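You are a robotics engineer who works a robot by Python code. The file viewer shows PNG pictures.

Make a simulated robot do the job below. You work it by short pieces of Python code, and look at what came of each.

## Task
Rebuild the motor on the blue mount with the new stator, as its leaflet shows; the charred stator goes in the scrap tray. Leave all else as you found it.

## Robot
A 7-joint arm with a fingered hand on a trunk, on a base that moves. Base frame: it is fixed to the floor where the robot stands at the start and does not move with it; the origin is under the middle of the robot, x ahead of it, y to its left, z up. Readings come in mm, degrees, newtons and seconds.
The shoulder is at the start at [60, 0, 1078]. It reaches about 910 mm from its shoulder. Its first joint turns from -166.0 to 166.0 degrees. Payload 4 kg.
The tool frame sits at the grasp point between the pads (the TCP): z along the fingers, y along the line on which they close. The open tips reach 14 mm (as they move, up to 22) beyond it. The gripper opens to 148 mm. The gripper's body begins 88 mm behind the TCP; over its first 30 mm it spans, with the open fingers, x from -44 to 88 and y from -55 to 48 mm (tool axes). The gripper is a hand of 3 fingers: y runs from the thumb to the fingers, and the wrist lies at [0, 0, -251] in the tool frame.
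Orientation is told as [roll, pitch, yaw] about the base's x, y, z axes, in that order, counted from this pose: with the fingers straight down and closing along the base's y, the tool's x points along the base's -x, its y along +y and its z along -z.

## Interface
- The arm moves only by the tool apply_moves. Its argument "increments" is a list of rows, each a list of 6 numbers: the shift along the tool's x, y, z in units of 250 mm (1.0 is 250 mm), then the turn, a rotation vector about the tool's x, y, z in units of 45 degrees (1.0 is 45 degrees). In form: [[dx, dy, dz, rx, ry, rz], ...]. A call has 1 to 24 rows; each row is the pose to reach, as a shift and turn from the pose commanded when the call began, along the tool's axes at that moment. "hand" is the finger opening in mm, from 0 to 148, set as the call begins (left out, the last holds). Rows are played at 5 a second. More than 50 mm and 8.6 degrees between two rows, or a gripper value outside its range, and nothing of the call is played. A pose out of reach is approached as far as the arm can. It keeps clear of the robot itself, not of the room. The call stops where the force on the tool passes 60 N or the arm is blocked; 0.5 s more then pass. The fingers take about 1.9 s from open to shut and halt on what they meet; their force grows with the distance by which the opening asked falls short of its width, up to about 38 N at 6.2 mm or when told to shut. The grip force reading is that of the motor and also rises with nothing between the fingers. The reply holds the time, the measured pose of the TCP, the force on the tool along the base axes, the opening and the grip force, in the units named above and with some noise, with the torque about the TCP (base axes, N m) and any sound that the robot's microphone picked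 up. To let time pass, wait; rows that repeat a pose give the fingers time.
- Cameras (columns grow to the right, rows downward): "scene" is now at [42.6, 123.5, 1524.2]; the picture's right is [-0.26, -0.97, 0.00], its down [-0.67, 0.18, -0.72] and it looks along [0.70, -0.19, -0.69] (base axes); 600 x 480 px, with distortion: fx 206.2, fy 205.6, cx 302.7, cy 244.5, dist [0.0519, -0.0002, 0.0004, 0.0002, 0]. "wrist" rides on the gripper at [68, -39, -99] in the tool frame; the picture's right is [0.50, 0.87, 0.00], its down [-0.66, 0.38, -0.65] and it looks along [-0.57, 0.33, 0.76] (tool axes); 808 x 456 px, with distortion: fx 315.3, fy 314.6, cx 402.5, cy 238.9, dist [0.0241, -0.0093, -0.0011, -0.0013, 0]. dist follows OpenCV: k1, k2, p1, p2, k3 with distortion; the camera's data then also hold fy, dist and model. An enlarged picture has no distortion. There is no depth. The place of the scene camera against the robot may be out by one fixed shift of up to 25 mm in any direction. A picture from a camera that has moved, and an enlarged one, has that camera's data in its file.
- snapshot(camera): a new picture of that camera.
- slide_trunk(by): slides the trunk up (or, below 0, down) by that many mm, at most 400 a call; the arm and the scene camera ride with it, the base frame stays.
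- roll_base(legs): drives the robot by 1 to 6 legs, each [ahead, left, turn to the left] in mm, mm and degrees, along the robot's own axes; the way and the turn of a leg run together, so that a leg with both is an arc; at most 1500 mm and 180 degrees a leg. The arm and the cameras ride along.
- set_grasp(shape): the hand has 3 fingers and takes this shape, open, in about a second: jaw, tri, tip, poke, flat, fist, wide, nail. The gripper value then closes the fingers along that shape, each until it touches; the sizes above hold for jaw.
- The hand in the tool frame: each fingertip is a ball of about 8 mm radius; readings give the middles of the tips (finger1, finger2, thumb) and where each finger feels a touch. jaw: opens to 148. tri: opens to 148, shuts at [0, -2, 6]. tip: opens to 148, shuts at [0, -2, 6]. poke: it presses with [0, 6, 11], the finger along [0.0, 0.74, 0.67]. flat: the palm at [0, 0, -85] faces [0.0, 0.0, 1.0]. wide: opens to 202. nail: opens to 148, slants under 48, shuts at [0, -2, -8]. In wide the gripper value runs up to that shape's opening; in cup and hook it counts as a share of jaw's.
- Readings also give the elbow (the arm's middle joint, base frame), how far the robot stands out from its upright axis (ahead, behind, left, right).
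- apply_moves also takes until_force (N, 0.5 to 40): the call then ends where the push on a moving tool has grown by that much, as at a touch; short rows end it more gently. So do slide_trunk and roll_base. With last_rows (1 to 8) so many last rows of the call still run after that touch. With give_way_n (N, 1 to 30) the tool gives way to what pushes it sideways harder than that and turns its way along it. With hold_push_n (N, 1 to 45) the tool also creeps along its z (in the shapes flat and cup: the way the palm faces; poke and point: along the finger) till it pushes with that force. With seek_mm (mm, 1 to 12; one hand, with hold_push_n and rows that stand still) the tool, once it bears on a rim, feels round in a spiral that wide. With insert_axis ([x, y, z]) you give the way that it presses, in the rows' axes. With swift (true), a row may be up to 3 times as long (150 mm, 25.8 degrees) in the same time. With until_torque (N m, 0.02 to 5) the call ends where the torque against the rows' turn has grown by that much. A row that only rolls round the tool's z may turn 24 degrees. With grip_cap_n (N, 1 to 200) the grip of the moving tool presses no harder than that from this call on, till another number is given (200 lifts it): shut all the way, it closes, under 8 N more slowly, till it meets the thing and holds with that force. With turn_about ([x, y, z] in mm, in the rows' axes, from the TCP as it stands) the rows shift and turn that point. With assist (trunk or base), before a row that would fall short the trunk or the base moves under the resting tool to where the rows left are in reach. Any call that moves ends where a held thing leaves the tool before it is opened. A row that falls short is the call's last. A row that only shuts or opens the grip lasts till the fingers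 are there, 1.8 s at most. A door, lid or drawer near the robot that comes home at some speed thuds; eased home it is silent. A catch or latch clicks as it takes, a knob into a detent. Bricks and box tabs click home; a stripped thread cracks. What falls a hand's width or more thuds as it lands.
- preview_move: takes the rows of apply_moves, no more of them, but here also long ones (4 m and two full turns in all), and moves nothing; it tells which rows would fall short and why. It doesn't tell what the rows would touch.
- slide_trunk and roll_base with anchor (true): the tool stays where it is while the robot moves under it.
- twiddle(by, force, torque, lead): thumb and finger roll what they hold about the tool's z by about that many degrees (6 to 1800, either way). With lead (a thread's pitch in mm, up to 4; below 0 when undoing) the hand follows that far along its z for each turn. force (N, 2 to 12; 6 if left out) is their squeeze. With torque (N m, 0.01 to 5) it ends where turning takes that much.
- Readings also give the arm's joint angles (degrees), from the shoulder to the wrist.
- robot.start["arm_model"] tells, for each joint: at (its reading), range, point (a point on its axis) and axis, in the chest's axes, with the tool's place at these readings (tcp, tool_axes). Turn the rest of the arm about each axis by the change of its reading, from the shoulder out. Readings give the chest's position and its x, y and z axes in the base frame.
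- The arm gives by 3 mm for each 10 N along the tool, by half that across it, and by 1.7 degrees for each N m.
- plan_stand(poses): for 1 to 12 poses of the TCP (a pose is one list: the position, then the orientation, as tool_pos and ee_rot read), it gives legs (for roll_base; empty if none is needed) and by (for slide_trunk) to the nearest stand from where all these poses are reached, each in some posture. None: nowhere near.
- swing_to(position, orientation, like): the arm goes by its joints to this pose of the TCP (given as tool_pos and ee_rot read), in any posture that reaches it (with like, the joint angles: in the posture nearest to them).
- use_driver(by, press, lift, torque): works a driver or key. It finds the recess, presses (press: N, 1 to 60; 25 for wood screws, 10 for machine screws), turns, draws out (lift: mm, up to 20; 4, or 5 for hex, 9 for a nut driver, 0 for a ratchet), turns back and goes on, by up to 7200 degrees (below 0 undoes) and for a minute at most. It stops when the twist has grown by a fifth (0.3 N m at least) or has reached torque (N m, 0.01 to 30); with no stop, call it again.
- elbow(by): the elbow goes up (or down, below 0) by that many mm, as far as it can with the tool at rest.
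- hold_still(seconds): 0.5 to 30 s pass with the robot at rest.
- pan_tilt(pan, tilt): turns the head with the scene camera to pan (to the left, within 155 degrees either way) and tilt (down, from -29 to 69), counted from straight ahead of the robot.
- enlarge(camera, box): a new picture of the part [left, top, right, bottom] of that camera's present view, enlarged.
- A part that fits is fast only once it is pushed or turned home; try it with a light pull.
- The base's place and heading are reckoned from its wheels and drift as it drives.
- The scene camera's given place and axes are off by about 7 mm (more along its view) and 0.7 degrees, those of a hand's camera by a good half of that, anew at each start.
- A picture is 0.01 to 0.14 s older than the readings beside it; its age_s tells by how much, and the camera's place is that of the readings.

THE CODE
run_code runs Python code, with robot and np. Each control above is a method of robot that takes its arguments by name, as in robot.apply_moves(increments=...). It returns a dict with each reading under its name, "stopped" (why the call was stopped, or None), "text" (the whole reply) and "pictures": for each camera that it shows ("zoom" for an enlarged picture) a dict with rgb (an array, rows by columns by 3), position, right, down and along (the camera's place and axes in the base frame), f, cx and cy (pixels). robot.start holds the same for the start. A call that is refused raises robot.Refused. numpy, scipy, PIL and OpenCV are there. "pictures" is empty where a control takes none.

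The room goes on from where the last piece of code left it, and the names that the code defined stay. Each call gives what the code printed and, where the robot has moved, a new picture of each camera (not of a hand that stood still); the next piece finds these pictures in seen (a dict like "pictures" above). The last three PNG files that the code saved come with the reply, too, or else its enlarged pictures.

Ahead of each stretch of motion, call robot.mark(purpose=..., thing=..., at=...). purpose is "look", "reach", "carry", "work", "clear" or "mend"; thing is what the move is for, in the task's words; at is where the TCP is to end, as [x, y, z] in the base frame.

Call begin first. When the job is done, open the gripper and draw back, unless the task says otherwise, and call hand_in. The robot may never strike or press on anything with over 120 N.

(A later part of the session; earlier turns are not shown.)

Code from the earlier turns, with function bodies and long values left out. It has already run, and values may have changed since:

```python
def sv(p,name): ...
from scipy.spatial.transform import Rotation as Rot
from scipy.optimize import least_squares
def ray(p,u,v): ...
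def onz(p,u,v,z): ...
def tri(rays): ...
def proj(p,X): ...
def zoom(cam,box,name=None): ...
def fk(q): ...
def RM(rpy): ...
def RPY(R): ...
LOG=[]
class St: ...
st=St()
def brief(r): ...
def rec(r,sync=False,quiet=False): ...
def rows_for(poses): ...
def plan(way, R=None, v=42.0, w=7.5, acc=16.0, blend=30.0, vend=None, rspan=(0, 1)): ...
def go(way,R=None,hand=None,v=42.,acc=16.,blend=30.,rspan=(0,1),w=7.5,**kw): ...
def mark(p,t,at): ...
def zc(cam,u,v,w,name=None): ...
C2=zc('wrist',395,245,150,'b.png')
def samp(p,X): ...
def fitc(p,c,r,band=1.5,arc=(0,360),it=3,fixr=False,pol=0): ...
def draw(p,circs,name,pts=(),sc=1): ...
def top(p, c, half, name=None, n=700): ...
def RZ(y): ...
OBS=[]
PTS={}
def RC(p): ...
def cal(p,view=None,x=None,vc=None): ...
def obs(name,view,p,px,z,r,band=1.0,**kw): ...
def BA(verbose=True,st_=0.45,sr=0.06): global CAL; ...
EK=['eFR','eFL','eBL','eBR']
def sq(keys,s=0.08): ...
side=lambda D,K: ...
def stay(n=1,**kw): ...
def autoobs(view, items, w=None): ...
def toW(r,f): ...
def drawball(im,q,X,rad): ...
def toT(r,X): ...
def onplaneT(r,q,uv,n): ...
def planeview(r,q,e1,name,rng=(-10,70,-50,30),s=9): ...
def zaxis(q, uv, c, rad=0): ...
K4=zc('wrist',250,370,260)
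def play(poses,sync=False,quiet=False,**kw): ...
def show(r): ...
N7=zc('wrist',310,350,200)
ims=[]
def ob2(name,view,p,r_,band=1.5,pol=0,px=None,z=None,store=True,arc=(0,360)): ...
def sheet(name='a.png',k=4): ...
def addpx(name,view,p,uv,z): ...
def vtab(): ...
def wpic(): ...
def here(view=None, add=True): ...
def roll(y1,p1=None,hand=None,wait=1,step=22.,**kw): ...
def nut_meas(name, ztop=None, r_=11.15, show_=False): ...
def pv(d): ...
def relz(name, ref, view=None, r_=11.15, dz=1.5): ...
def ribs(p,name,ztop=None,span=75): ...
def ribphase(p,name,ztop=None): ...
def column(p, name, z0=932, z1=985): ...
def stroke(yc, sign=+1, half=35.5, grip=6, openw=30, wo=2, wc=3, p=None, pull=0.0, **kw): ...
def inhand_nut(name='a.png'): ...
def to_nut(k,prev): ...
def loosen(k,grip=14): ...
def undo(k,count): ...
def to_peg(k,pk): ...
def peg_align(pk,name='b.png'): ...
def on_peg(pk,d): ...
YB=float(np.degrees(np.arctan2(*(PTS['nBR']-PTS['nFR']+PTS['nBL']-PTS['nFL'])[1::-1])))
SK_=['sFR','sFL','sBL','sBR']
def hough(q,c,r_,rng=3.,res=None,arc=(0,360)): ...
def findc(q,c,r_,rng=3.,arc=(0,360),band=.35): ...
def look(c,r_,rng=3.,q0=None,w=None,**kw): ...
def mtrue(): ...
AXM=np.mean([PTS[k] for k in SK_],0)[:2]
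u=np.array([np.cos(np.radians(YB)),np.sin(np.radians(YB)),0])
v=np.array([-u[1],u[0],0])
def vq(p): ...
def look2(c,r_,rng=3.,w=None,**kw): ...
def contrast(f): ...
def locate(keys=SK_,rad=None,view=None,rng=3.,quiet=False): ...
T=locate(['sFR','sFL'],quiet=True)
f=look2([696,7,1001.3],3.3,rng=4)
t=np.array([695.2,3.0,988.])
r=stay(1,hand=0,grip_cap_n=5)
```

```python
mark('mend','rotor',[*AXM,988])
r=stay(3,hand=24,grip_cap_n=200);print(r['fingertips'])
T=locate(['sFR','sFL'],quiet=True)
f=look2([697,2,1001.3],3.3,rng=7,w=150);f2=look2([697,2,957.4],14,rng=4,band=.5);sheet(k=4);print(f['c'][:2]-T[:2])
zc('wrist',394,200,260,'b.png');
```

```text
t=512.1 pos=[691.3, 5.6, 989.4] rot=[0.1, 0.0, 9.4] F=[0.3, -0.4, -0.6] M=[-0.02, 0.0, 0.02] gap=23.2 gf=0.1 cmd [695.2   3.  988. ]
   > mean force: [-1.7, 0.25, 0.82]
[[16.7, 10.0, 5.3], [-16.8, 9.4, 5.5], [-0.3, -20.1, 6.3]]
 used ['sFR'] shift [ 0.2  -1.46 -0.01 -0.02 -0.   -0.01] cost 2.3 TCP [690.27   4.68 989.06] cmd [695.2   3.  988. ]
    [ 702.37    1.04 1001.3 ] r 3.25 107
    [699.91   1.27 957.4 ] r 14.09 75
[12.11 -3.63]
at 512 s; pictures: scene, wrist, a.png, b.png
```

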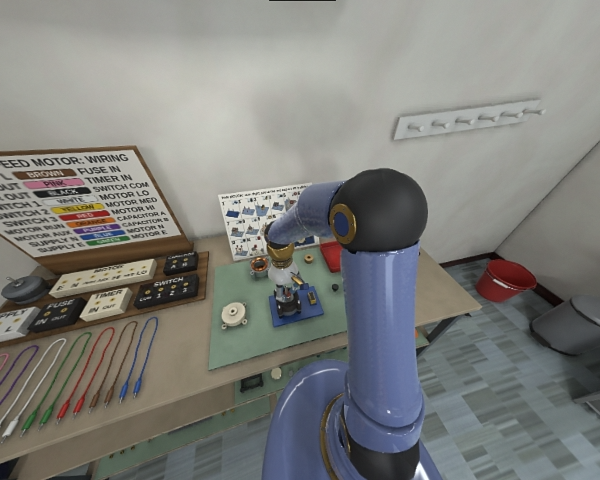

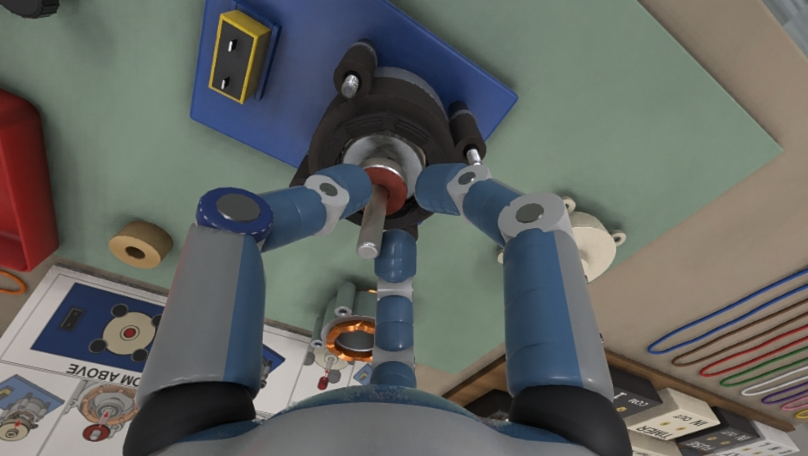

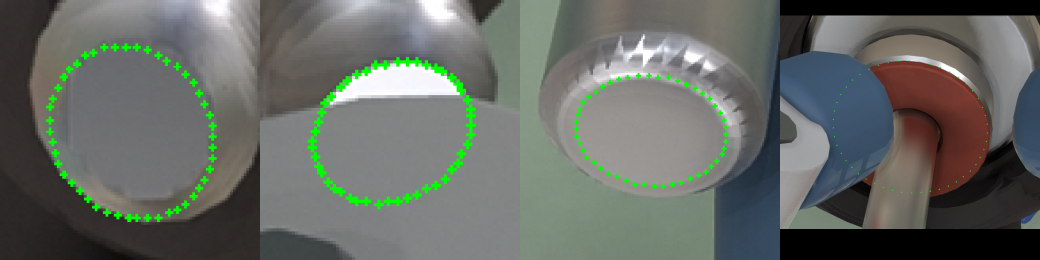

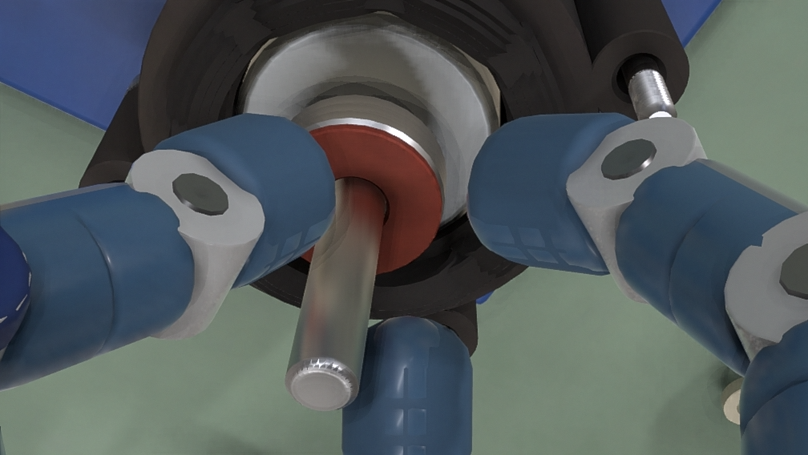

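```python
def aim():
    r=st.last;A=np.mean([pv([k/5-.4]*3)-(k/5-.4) for k in range(5)],0)
    return (A-np.array([RM(r['ee_rot'])@np.array(f) for f in r['fingertips']])).mean(0)
print(aim(),st.p,st.last['tool_pos'])
for L in LOG[-12:]: print(L['clock'],L['tool_pos'],L.get('cmd'),L['contact_force'],L['finger_gap'],L['gripper_force'],L['chest position'],L['joint angles'],L['robot x, y, heading'])
```

```text
[694.63   3.47 986.5 ] [695.2   3.  988. ] [691.3, 5.6, 989.4]
492.5 [687.6, 198.0, 918.2] [688.4 196.7 918. ] [0.0, -0.3, -0.6] 72.1 9.6 [265.8, -142.9, 1139.4] [-18.3, 40.9, 20.0, 96.9, -18.1, 45.4, -43.3] [264.5, -143.2, 9.2]
494.8 [688.3, 195.7, 897.5] [688.99 196.55 897.51] [-0.5, 0.6, 0.0] 71.7 9.9 [265.8, -142.9, 1139.4] [-18.7, 43.1, 19.1, 97.3, -19.1, 42.8, -42.8] [264.5, -143.2, 9.2]
496.4 [688.3, 195.9, 897.3] [688.99 196.55 897.51] [0.7, -0.5, 0.3] 96.5 0.0 [265.8, -142.9, 1139.4] [-18.7, 43.2, 19.1, 97.3, -19.1, 42.7, -42.8] [264.5, -143.2, 9.2]
497.6 [687.5, 194.4, 935.7] [688.99 196.55 937.51] [-0.1, -0.4, 0.5] 96.6 0.1 [265.8, -142.9, 1139.4] [-17.6, 38.7, 20.7, 97.3, -17.4, 47.2, -43.9] [264.5, -143.2, 9.2]
499.7 [696.9, 1.9, 1019.8] [ 697.12    1.57 1022.  ] [-0.5, -0.6, 0.1] 39.2 0.0 [265.9, -142.9, 1139.4] [8.1, 16.6, 21.2, 114.8, -7.5, 49.9, -72.8] [264.5, -143.2, 9.2]
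501.7 [697.3, 0.8, 989.0] [697.22   0.97 988.  ] [0.0, -1.0, 0.1] 25.7 0.1 [265.6, -143.0, 1139.4] [7.1, 20.2, 20.3, 116.7, -9.6, 44.6, -71.0] [264.5, -143.2, 9.2]
503.4 [698.5, -0.2, 993.1] [697.22   0.97 988.  ] [1.3, -0.9, 2.1] 7.0 14.0 [265.2, -144.2, 1140.1] [7.3, 19.8, 20.3, 116.3, -9.4, 45.3, -71.3] [264.5, -143.2, 9.1]
504.4 [699.4, -3.1, 993.5] [699.4  -3.1 993.5] [2.0, -7.8, 3.2] 0.5 14.2 [265.1, -144.2, 1140.7] [7.6, 19.8, 20.2, 116.4, -9.4, 45.3, -71.6] [264.4, -143.1, 9.2]
507.5 [696.8, 4.1, 987.0] [697.12   1.57 988.5 ] [0.5, 0.3, 0.3] 26.0 0.2 [265.7, -143.1, 1139.0] [6.7, 20.5, 20.3, 116.6, -9.8, 44.5, -70.5] [264.5, -143.2, 9.2]
508.1 [694.4, 4.4, 988.1] [695.2   3.  988. ] [0.3, -0.1, -0.2] 26.0 0.1 [265.6, -143.0, 1139.0] [6.6, 20.0, 20.4, 117.2, -9.6, 44.4, -70.3] [264.5, -143.2, 9.2]
509.8 [691.9, 4.6, 990.7] [695.2   3.  988. ] [-9.3, 0.7, 11.2] 3.4 4.2 [264.4, -144.0, 1139.2] [6.6, 19.7, 20.5, 117.2, -9.5, 44.8, -70.4] [264.4, -143.2, 9.2]
512.1 [691.3, 5.6, 989.4] [695.2   3.  988. ] [0.3, -0.4, -0.6] 23.2 0.1 [265.6, -142.5, 1139.8] [6.5, 19.3, 20.6, 117.8, -9.4, 44.5, -70.2] [264.5, -143.2, 9.2]
at 512 s; pictures: scene, wrist
```

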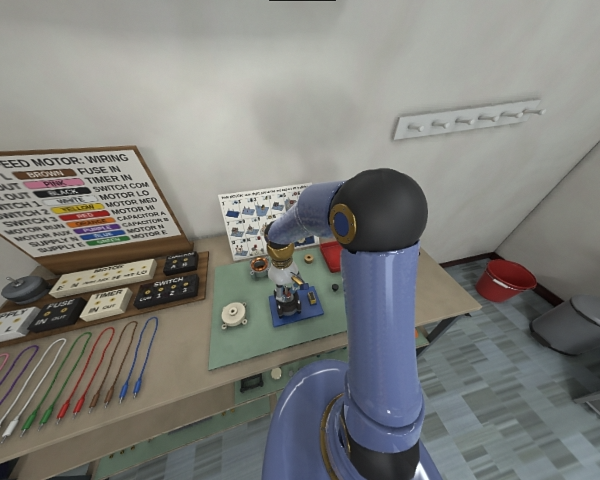

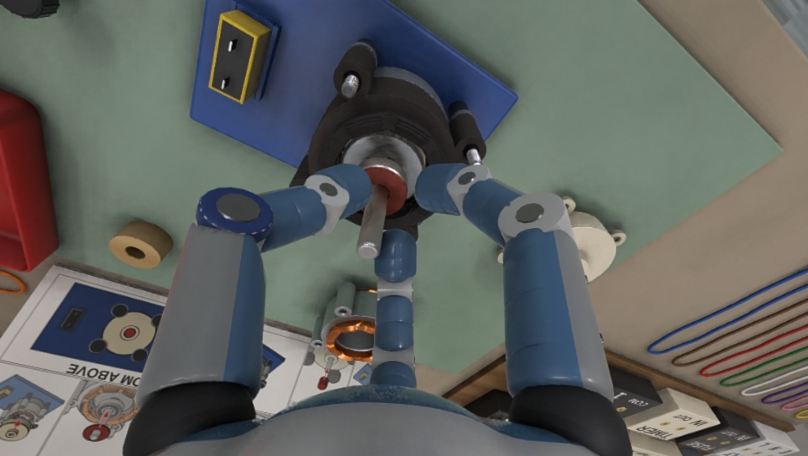

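```python
st.p=np.array([694.6,3.5,986.5])-[0.8,0.9,0]
t=np.array([699.0,1.2,987.5])
r=go(t,v=4,acc=4,quiet=True);show(r)
r=stay(2,hand=14);print(r['fingertips'])
T=locate(['sFR','sFL'],quiet=True)
f=look2([699,1.5,1001.3],3.3,rng=5,w=150);sheet(k=4);print(f['c'][:2]-T[:2])
zc('wrist',394,200,200,'b.png');
```

```text
t=512.9 pos=[699.6, 1.9, 986.3] rot=[0.1, 0.1, 9.4] F=[-0.3, 0.0, 0.6] M=[0.01, -0.01, 0.0] gap=23.4 gf=0.0 cmd [699.    1.2 987.5]
t=513.9 pos=[699.5, 2.0, 986.3] rot=[0.1, 0.0, 9.4] F=[0.5, -0.4, -0.2] M=[0.01, -0.03, -0.01] gap=14.0 gf=0.1 cmd [699.    1.2 987.5]
   > mean force: [-0.19, -0.03, 0.1]
[[12.6, 6.5, 6.1], [-13.0, 7.5, 5.8], [-0.7, -14.5, 6.3]]
 used ['sFR', 'sFL'] shift [ 0.9  -0.06  0.06  0.01 -0.01 -0.05] cost 2.5 TCP [699.66   2.07 987.42] cmd [699.    1.2 987.5]
    [ 698.46    2.05 1001.3 ] r 3.25 100
[-1.19 -0.02]
at 514 s; pictures: scene, wrist, a.png, b.png
```

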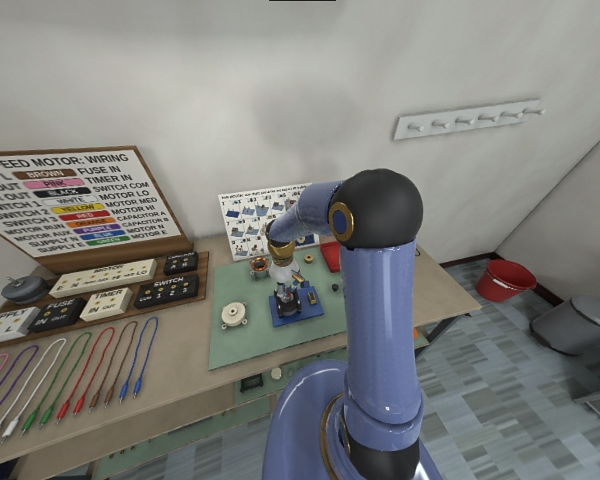

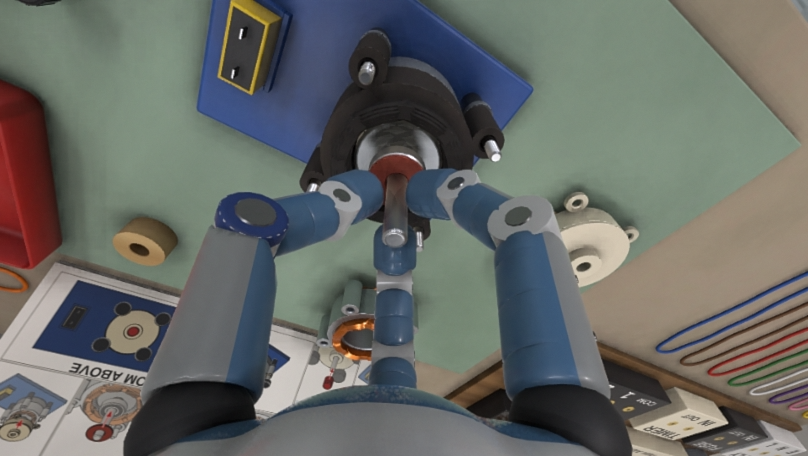

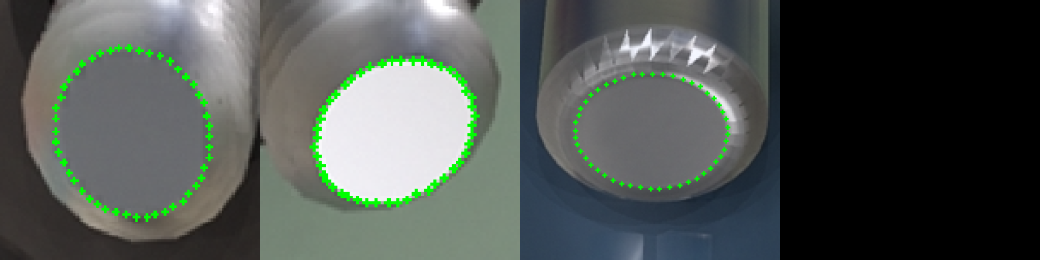

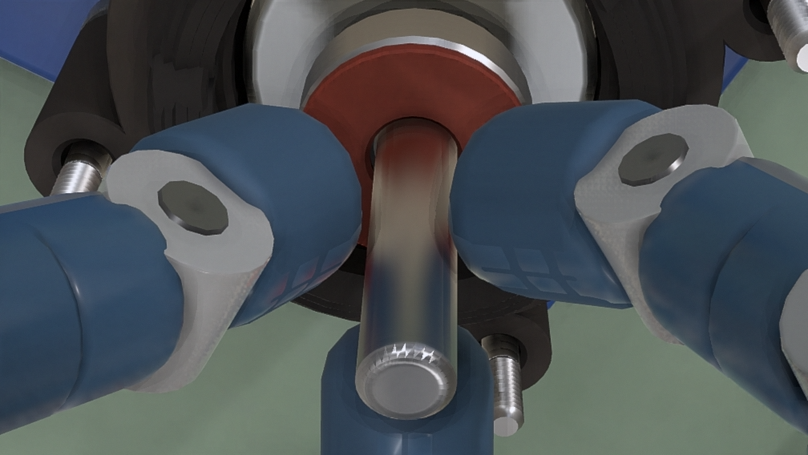

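```python
t=st.p+[-2.0,-0.3,0]
r=play([(t,st.R)]*3,hand=9);print(r['fingertips'])
if r['gripper_force']<3:
    r=stay(3,hand=5.8);print(r['fingertips'])
zc('wrist',394,200,200,'b.png');
```

```text
t=515.0 pos=[697.4, -3.9, 990.2] rot=[0.1, 0.1, 9.2] F=[-0.3, -9.2, 2.9] M=[0.27, -0.07, -0.01] gap=12.7 gf=0.0 cmd [697.    0.9 987.5]
   > mean force: [0.18, -2.29, 10.02]
[[4.7, 1.6, 1.3], [-7.8, -4.0, 0.4], [-0.1, -2.1, -2.1]]
t=515.9 pos=[694.8, -7.4, 993.5] rot=[0.1, 0.0, 9.2] F=[-4.1, -10.5, 1.9] M=[0.49, -0.29, -0.01] gap=1.6 gf=24.9 cmd [694.8  -7.4 993.5]
   > mean force: [-3.37, -14.26, 6.05] | stopped in row 2: the held thing left the tool; the commanded pose is now the measured one
[[-18.1, 0.1, -8.9], [2.1, -19.1, -5.6], [-0.1, 5.3, -4.0]]
at 516 s; pictures: scene, wrist, b.png
```

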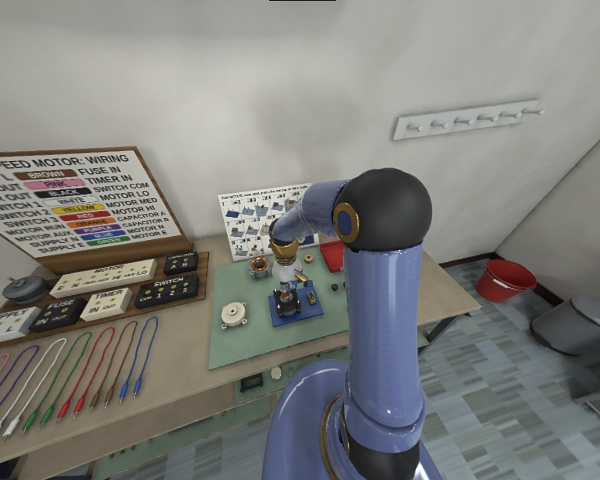

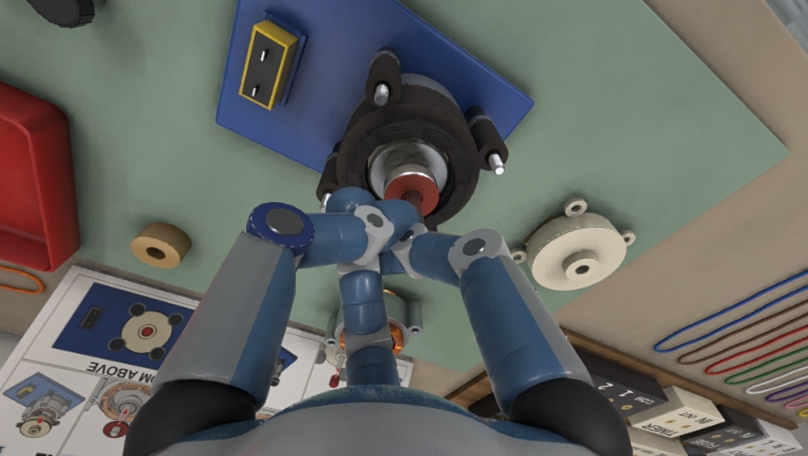

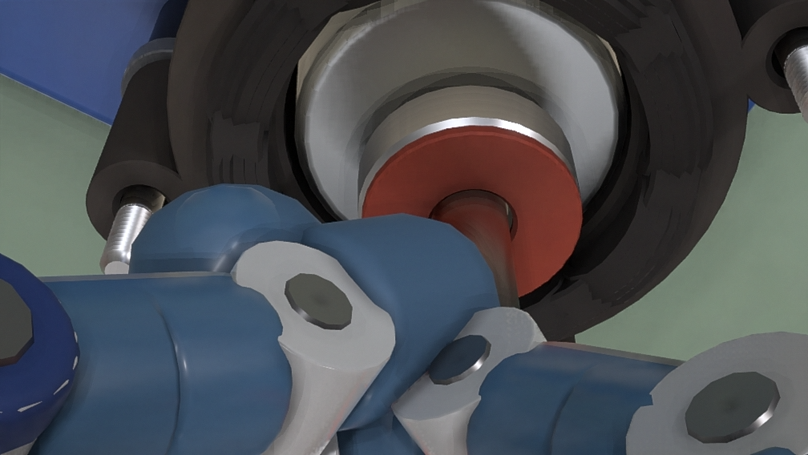

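```python
r=stay(4,hand=34,grip_cap_n=5);print(r['fingertips'])
zc('wrist',394,180,330,'b.png');zc('scene',288,296,70,'c.png');
```

```text
t=518.7 pos=[698.8, -3.4, 989.1] rot=[0.0, 0.0, 9.3] F=[-0.4, 0.3, -0.4] M=[0.0, 0.03, -0.04] gap=34.7 gf=0.0 cmd [694.8  -7.4 993.5]
   > mean force: [0.13, 0.05, 0.11]
[[22.5, 13.2, 5.9], [-21.9, 13.4, 5.6], [-0.1, -24.0, 6.5]]
at 519 s; pictures: scene, wrist, b.png, c.png
```

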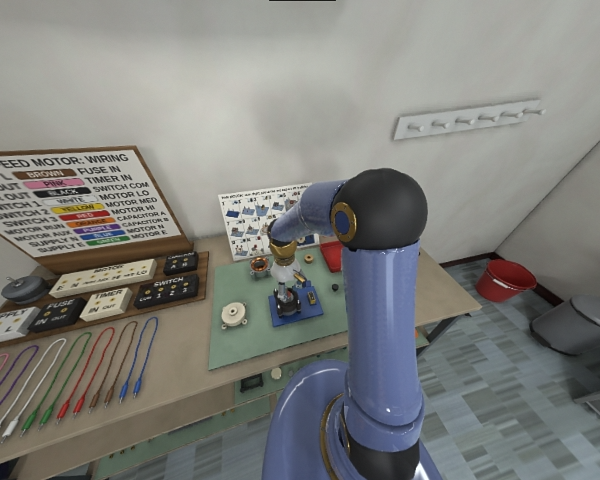

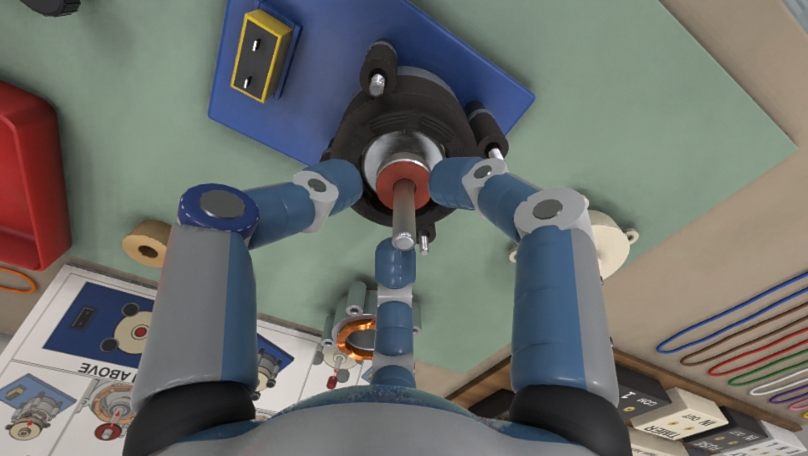

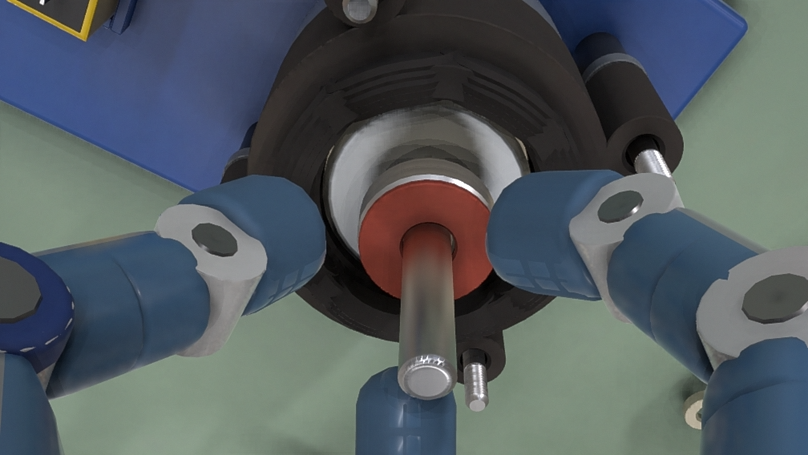

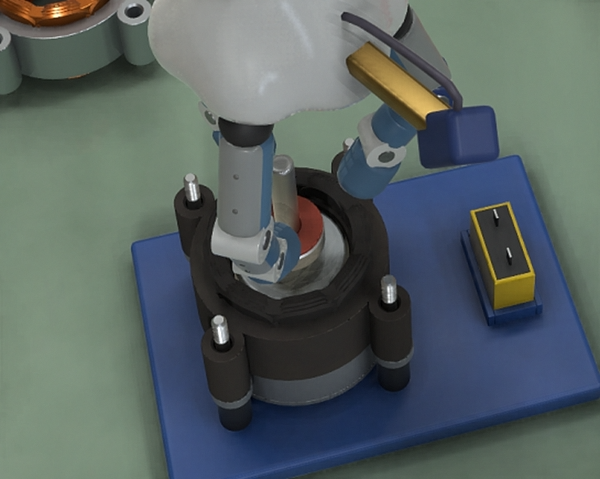

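```python
T=locate(['sFR','sBL'],quiet=True);ims.clear()
f=look2([697,1.5,1001.3],3.3,rng=5,w=150)
p=zc('wrist',400,165,150,'a.png');q=vq(p)
for z in (934,938,942):
    g=fitc(q,[*AXM,z],23,band=2.0,arc=(130,310));print('rotor',z,g['c'],g['r'],g['inl'])
q=cal(C2,'c');ec=np.mean([PTS[k] for k in EK],0);print(ec)
for r_ in (24.5,40):
    g=fitc(q,ec,r_,band=1.5,arc=(-20,100) if r_<30 else (150,300));print('new stator',g['c'],g['r'],g['inl'])
draw(q,[(ec,24.5),(ec,40),(ec+[0,0,8],26),(ec+[0,0,8],34)],'b.png')
sv(N7,'c.png');ims.clear()
```

```text
used ['sFR', 'sBL'] shift [ 0.39 -2.01 -1.53 -0.05  0.01  0.02] cost 7.4 TCP [698.29  -4.17 990.38] cmd [694.8  -7.4 993.5]
    [ 697.58    1.4  1001.3 ] r 3.25 114
rotor 934 [700.05   4.95 934.  ] 24.350958761699136 68
rotor 938 [698.51   3.5  938.  ] 23.687261776486693 65
rotor 942 [696.73   0.49 942.  ] 21.692112828718777 90
[884.97 112.47 910.71]
new stator [884.93 112.47 910.71] 25.56560926390148 112
new stator [884.45 112.01 910.71] 40.238181972863835 106
at 519 s; pictures: a.png, b.png, c.png
```

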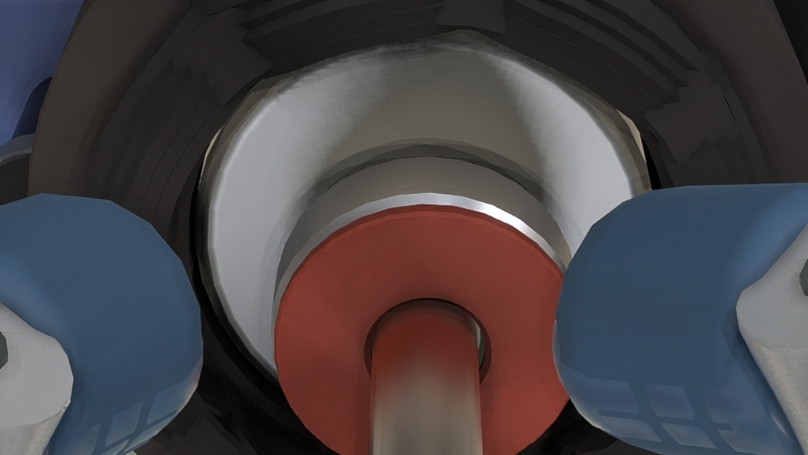

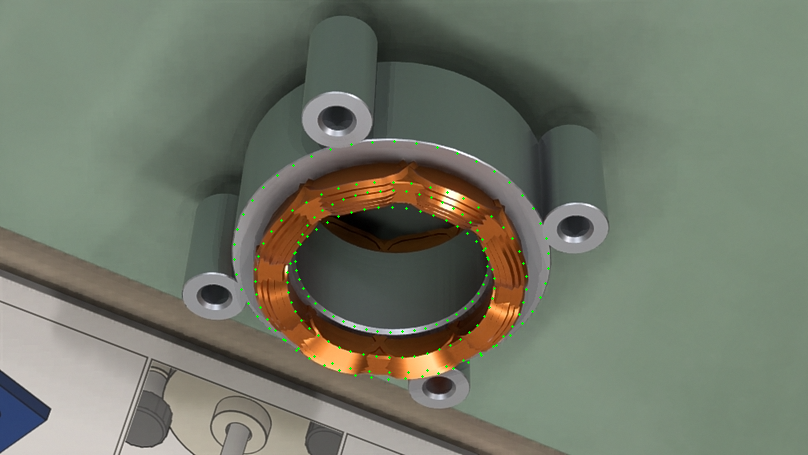

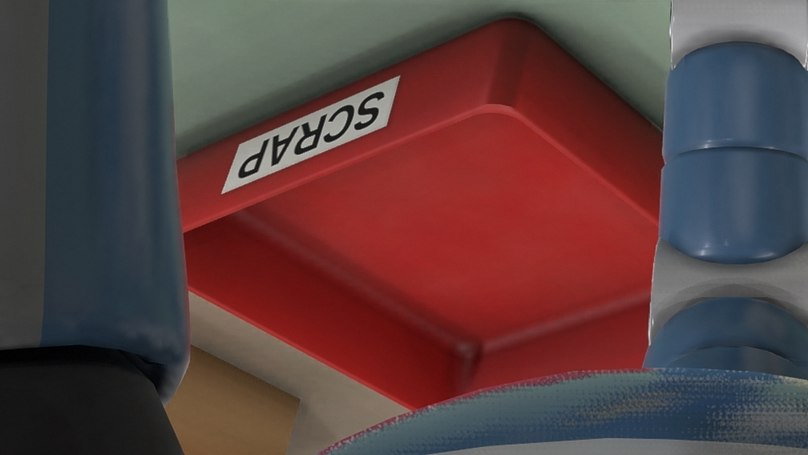

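```python
q=cal(N7,'i');b=onz(q,512,14,866);print('FL bottom',b,zaxis(q,(506,106),b[:2]))
for z in (896,900,904):
    print(z,[ (round(float(onz(q,*px,z)@u),1),round(float(onz(q,*px,z)@v),1)) for px in [(185,231),(470,108),(530,118),(660,222),(190,292),(410,408)]])
print('floor corner',onz(q,470,350,869)@u,onz(q,470,350,869)@v)
q=cal(K4,'g');sv(K4,'a.png')
pt=zc('wrist',60,170,330,'b.png');q=vq(pt)
ST=zc('scene',343,256,70,'c.png')
```

```text
FL bottom [ 845.52 -193.94  866.  ] [ 847.56 -191.22  898.42]
896 [(807.1, -457.9), (804.3, -335.3), (817.2, -323.7), (883.4, -324.4), (835.3, -487.5), (943.1, -485.7)]
900 [(803.1, -451.2), (800.3, -330.9), (813.0, -319.5), (878.0, -320.2), (830.8, -480.3), (936.6, -478.5)]
904 [(799.0, -444.5), (796.3, -326.4), (808.7, -315.3), (872.5, -316.0), (826.2, -473.1), (930.0, -471.3)]
floor corner 959.6709987655282 -475.907165691056
at 519 s; pictures: a.png, b.png, c.png
```

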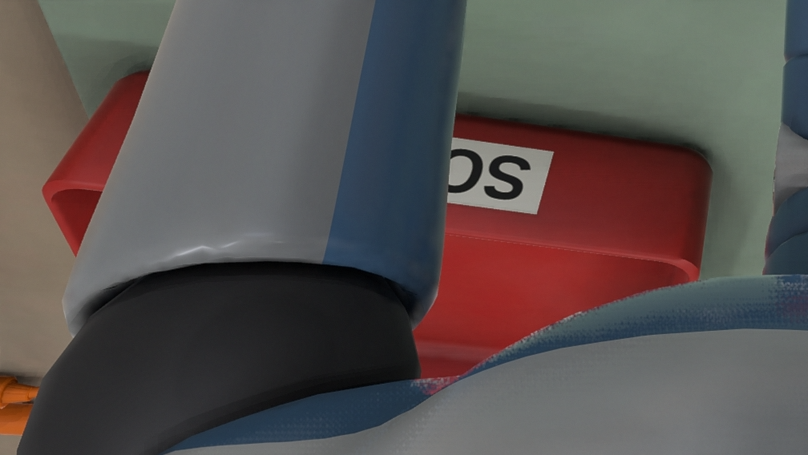

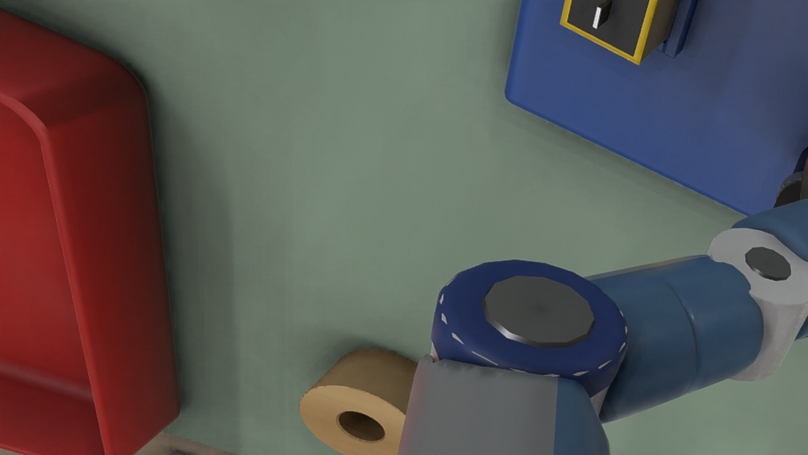

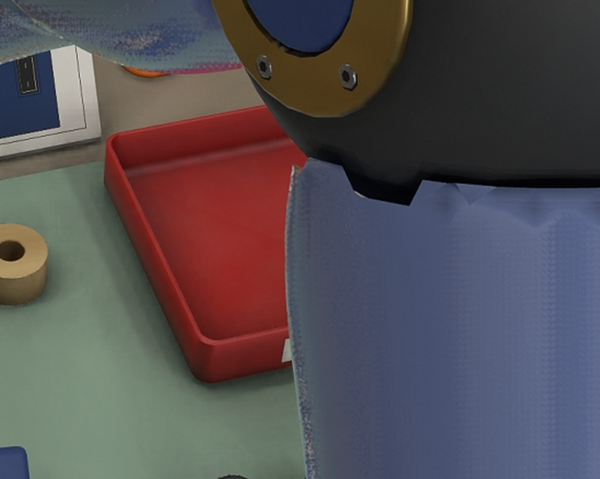

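```python
TRAY=np.array([932.3,-255.8]);GS=AXM+3.5*np.array([np.sin(np.radians(YB)),-np.cos(np.radians(YB))])
mark('reach','charred stator',[*GS,933])
r=play([(st.p,st.R)]*2+[(st.p+(np.r_[GS,990]-st.p)*k/3,RZ(YB)) for k in (1,2,3)]+[(np.r_[GS,z],RZ(YB)) for z in (987,981,974,969,967)],hand=114)
T=locate(['sFR','sFL','sBR']);ims.clear();print(GS-T[:2],r['fingertips'])
```

```text
t=522.2 pos=[699.7, 1.8, 963.5] rot=[0.0, 0.0, 9.3] F=[-0.2, -0.7, -0.6] M=[-0.01, -0.02, 0.03] gap=111.5 gf=0.1 cmd [697.67  -1.89 967.  ]
  sFR [0.18 1.33] r 1.96 120 ct 30 True
  sFL [0.24 0.83] r 1.95 120 ct 241 True
  sBR [-0.39  1.17] r 1.94 117 ct 86 True
 used ['sFR', 'sFL', 'sBR'] shift [-0.43 -1.34  0.84 -0.02 -0.02  0.01] cost 3.1 TCP [700.18   1.32 964.65] cmd [697.67  -1.89 967.  ]
[-2.5  -3.21] [[56.0, 33.8, 6.2], [-56.2, 32.7, 6.3], [-0.3, -65.3, 5.9]]
at 522 s; pictures: scene, wrist, 622_zoom.png, 623_zoom.png, 624_zoom.png
```

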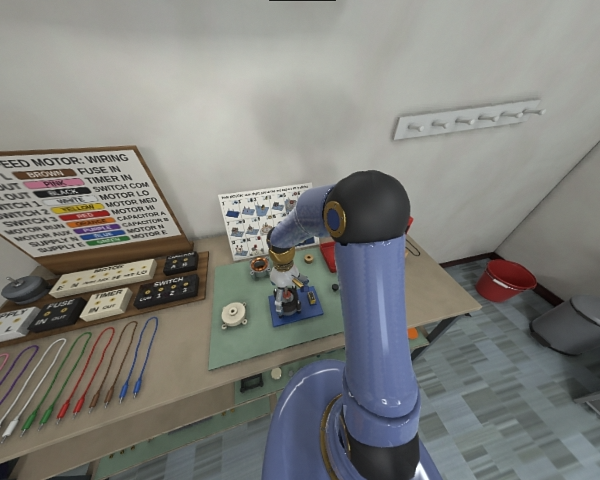

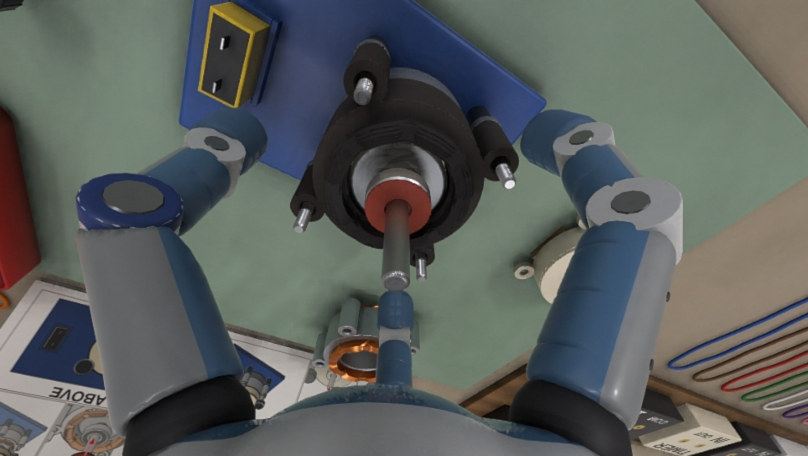

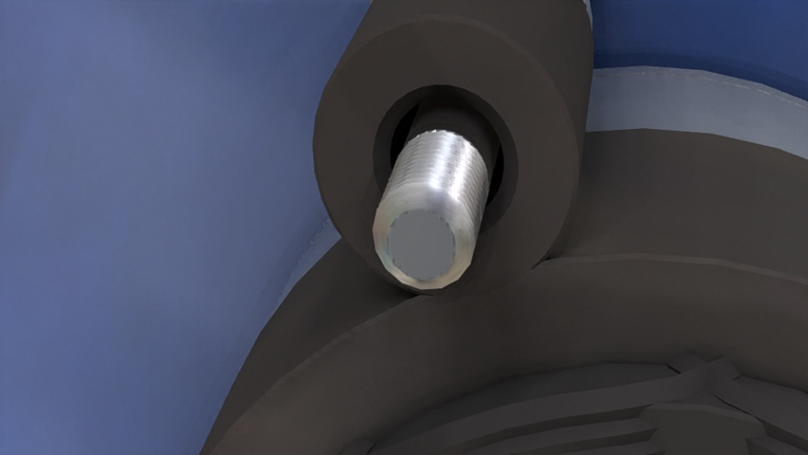

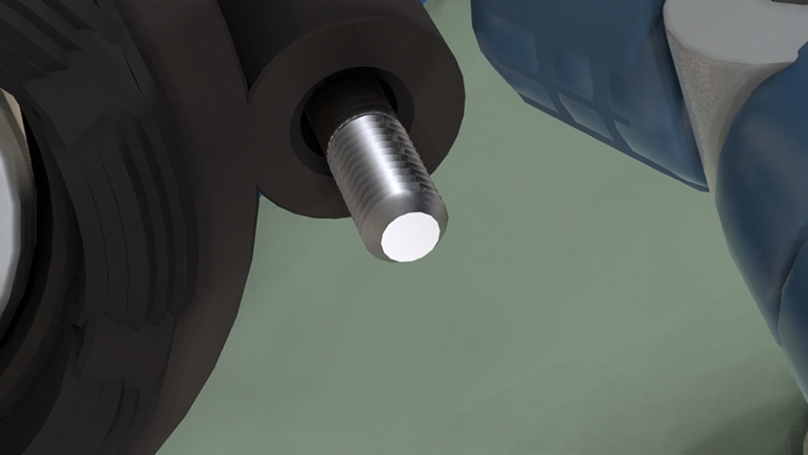

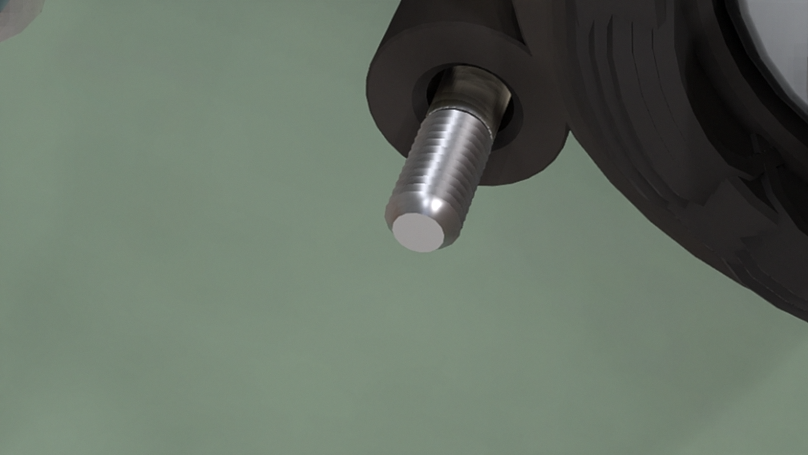

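```python
st.p=np.r_[T[:2],964.2]
r=go([[*GS,955],[*GS,933.5]],v=5,acc=5,until_force=4,blend=3)
T=locate(['sFR','sFL','sBR'],quiet=True);ims.clear();print(GS-T[:2],aim())
sv(wpic(),'a.png');zc('scene',288,300,70,'b.png');
```

```text
t=524.3 pos=[698.3, 0.7, 933.2] rot=[-0.1, 0.1, 9.4] F=[0.2, 0.4, -0.2] M=[0.02, -0.05, -0.03] gap=111.5 gf=0.1 cmd [697.67  -1.89 933.5 ]
 used ['sFR', 'sFL', 'sBR'] shift [-0.05 -2.5  -0.55 -0.02 -0.01 -0.01] cost 7.2 TCP [698.51  -1.44 933.17] cmd [697.67  -1.89 933.5 ]
[-0.84 -0.45] [698.31  -1.28 933.33]
at 524 s; pictures: scene, wrist, a.png, b.png
```

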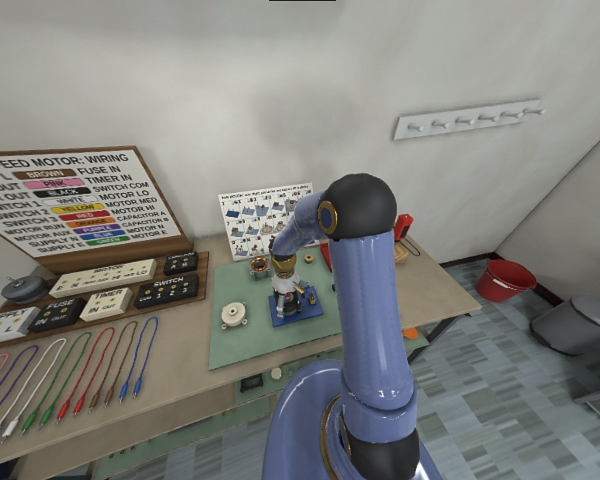

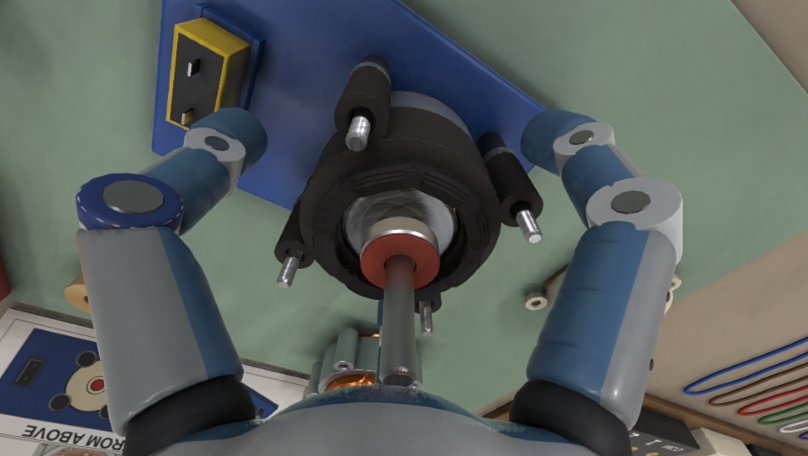

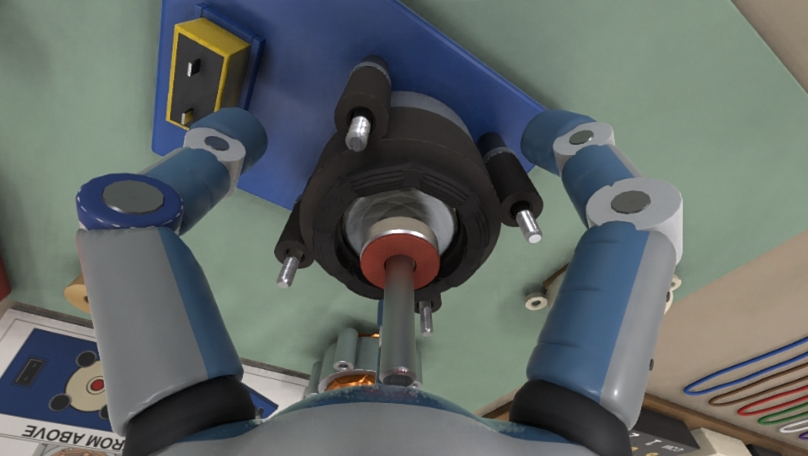

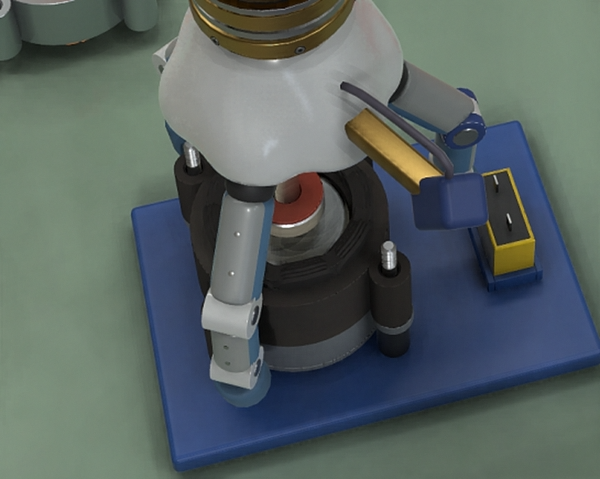

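```python
t=st.p+[-0.6,-0.4,0]
r=play([(t,st.R)]*6,hand=70,grip_cap_n=16);print(r['fingertips'])
T=locate(['sFR','sFL','sBR'],quiet=True);ims.clear();print(GS-T[:2])
zc('wrist',394,190,420,'a.png');
```

```text
t=527.2 pos=[697.2, -0.6, 935.4] rot=[0.4, 0.8, 8.5] F=[-0.1, 1.9, 5.2] M=[0.23, 0.11, -0.24] gap=70.0 gf=3.9 cmd [697.07  -2.29 933.5 ]
   > mean force: [-3.88, 0.38, 8.68] | touch: [[30.6, 19.2, 5.9], [-39.5, 25.0, 6.6], [-0.6, -36.7, 4.9]]
[[34.9, 20.8, 5.9], [-42.2, 25.8, 5.4], [-0.2, -40.1, 4.9]]
 used ['sFR'] shift [ 1.34 -0.83  0.45 -0.01 -0.01 -0.01] cost 2.8 TCP [697.84  -0.76 936.07] cmd [697.07  -2.29 933.5 ]
[-0.17 -1.13]
at 528 s; pictures: scene, wrist, a.png
```

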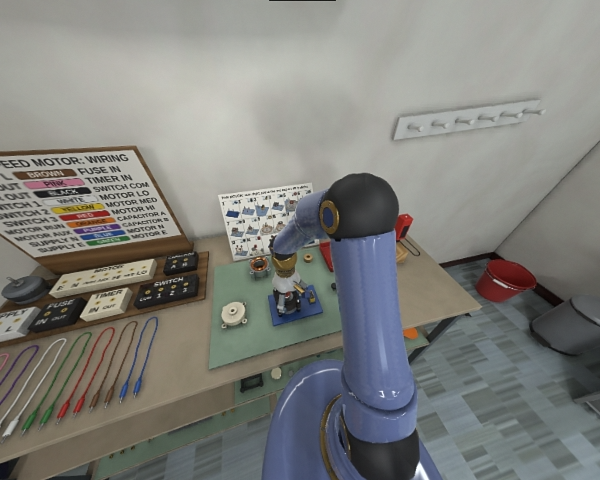

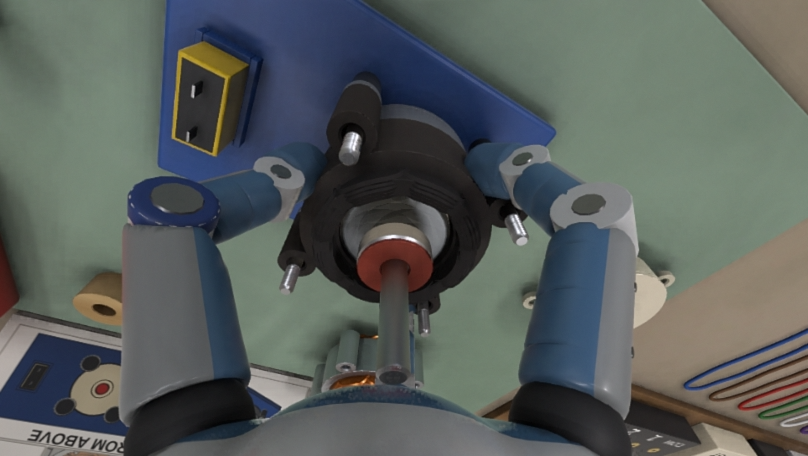

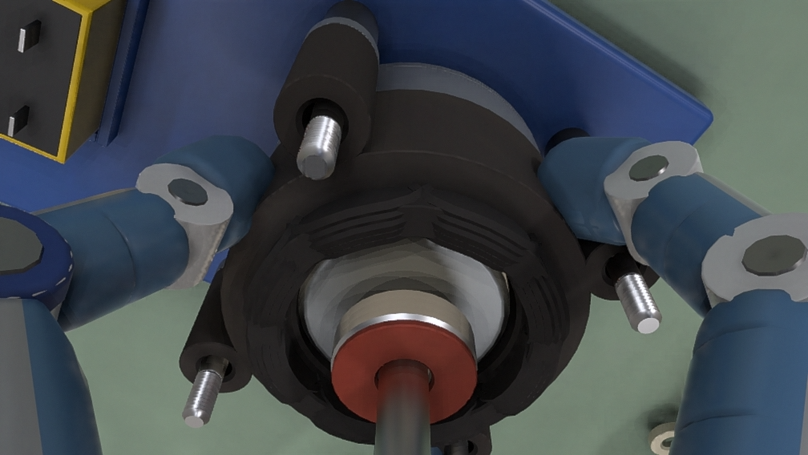

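```python
mark('carry','charred stator',[*TRAY,903])
r=stay(3,hand=0,grip_cap_n=14);print(r['fingertips'])
r=go(st.p+[0,0,16],v=3,acc=3,until_force=16);print(r['fingertips'])
zc('wrist',394,190,420,'a.png');zc('scene',288,300,60,'b.png');
```

```text
t=528.9 pos=[697.7, -1.0, 937.1] rot=[0.4, 0.8, 8.5] F=[-0.1, 1.8, 6.1] M=[0.33, 0.13, -0.23] gap=69.3 gf=14.4 cmd [697.07  -2.29 933.5 ]
   > mean force: [0.33, 1.25, 8.93] | touch: [[31.9, 20.3, 4.7], [-40.0, 26.9, 5.0], [0.1, -34.9, 4.7]]
[[34.3, 20.9, 5.4], [-40.8, 27.4, 6.6], [0.0, -37.6, 5.1]]
t=531.1 pos=[696.6, 0.8, 959.8] rot=[0.0, 0.6, 9.0] F=[-4.7, 2.5, 12.0] M=[-0.06, 0.29, -0.13] gap=65.4 gf=14.1 cmd [697.07  -2.29 949.5 ]
   > touch: [-, [-40.5, 36.3, 2.3], -] | stopped in row 7: the force on the tool changed by as much as was asked; the commanded pose now lies on the row's line, as far along as the tool got
[[29.7, 13.4, 3.0], [-39.0, 28.0, 5.6], [0.0, -37.6, 5.1]]
at 531 s; pictures: scene, wrist, a.png, b.png
```

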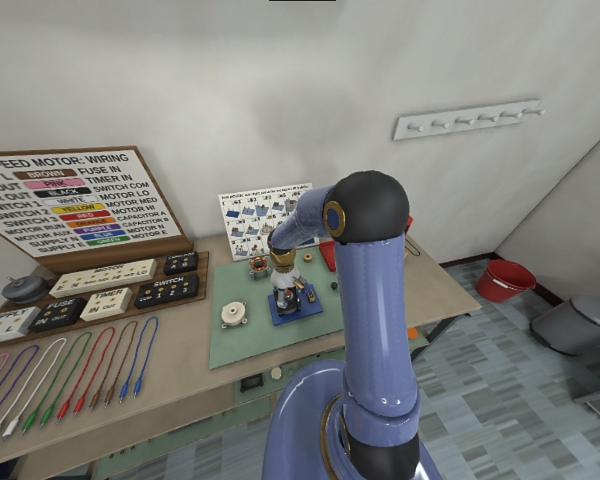

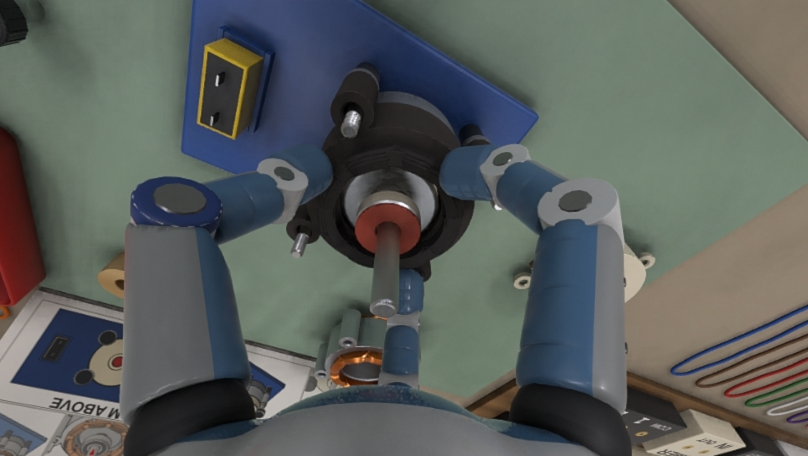

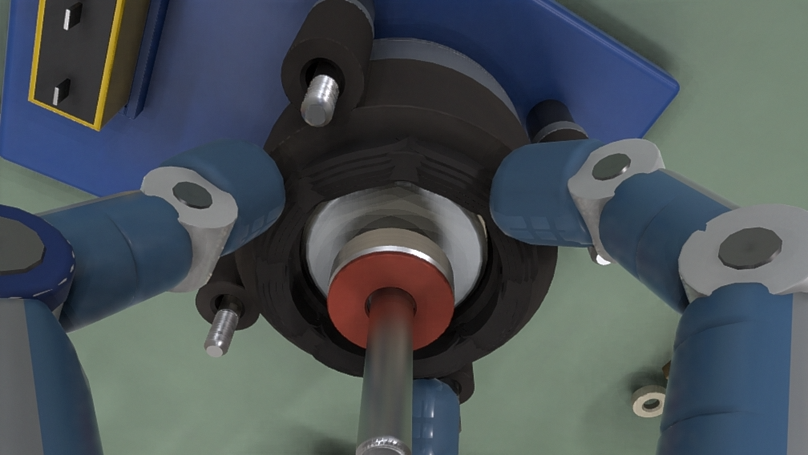

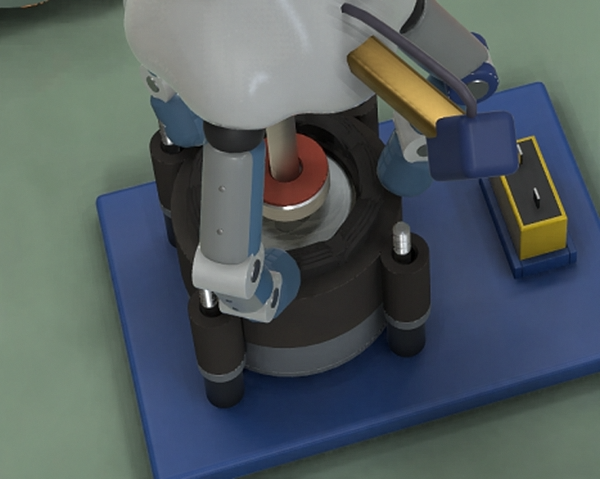

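```python
mark('mend','charred stator',[*GS,927])
r=play([(st.p+[0,0,dz],RZ(YB)) for dz in (8,14,16,16,16)],hand=112);print(r['fingertips'])
T=locate(['sFR','sFL','sBR'],quiet=True);ims.clear();print(GS-T[:2])
zc('wrist',394,170,400,'a.png');SS=zc('scene',288,300,60,'b.png');
```

```text
t=532.3 pos=[698.0, -2.4, 971.0] rot=[-0.1, 0.1, 9.2] F=[-0.1, 0.3, 0.8] M=[-0.03, 0.03, 0.01] gap=111.5 gf=0.1 cmd [697.07  -2.29 965.5 ]
   > mean force: [-0.1, -0.11, -0.27]
[[55.0, 31.2, 6.4], [-55.5, 31.4, 5.6], [-0.4, -64.5, 5.2]]
 used ['sFR'] shift [-1.57 -0.89 -0.6  -0.01  0.02 -0.  ] cost 3.8 TCP [696.05  -1.55 970.81] cmd [697.07  -2.29 965.5 ]
[ 1.62 -0.34]
at 532 s; pictures: scene, wrist, a.png, b.png
```

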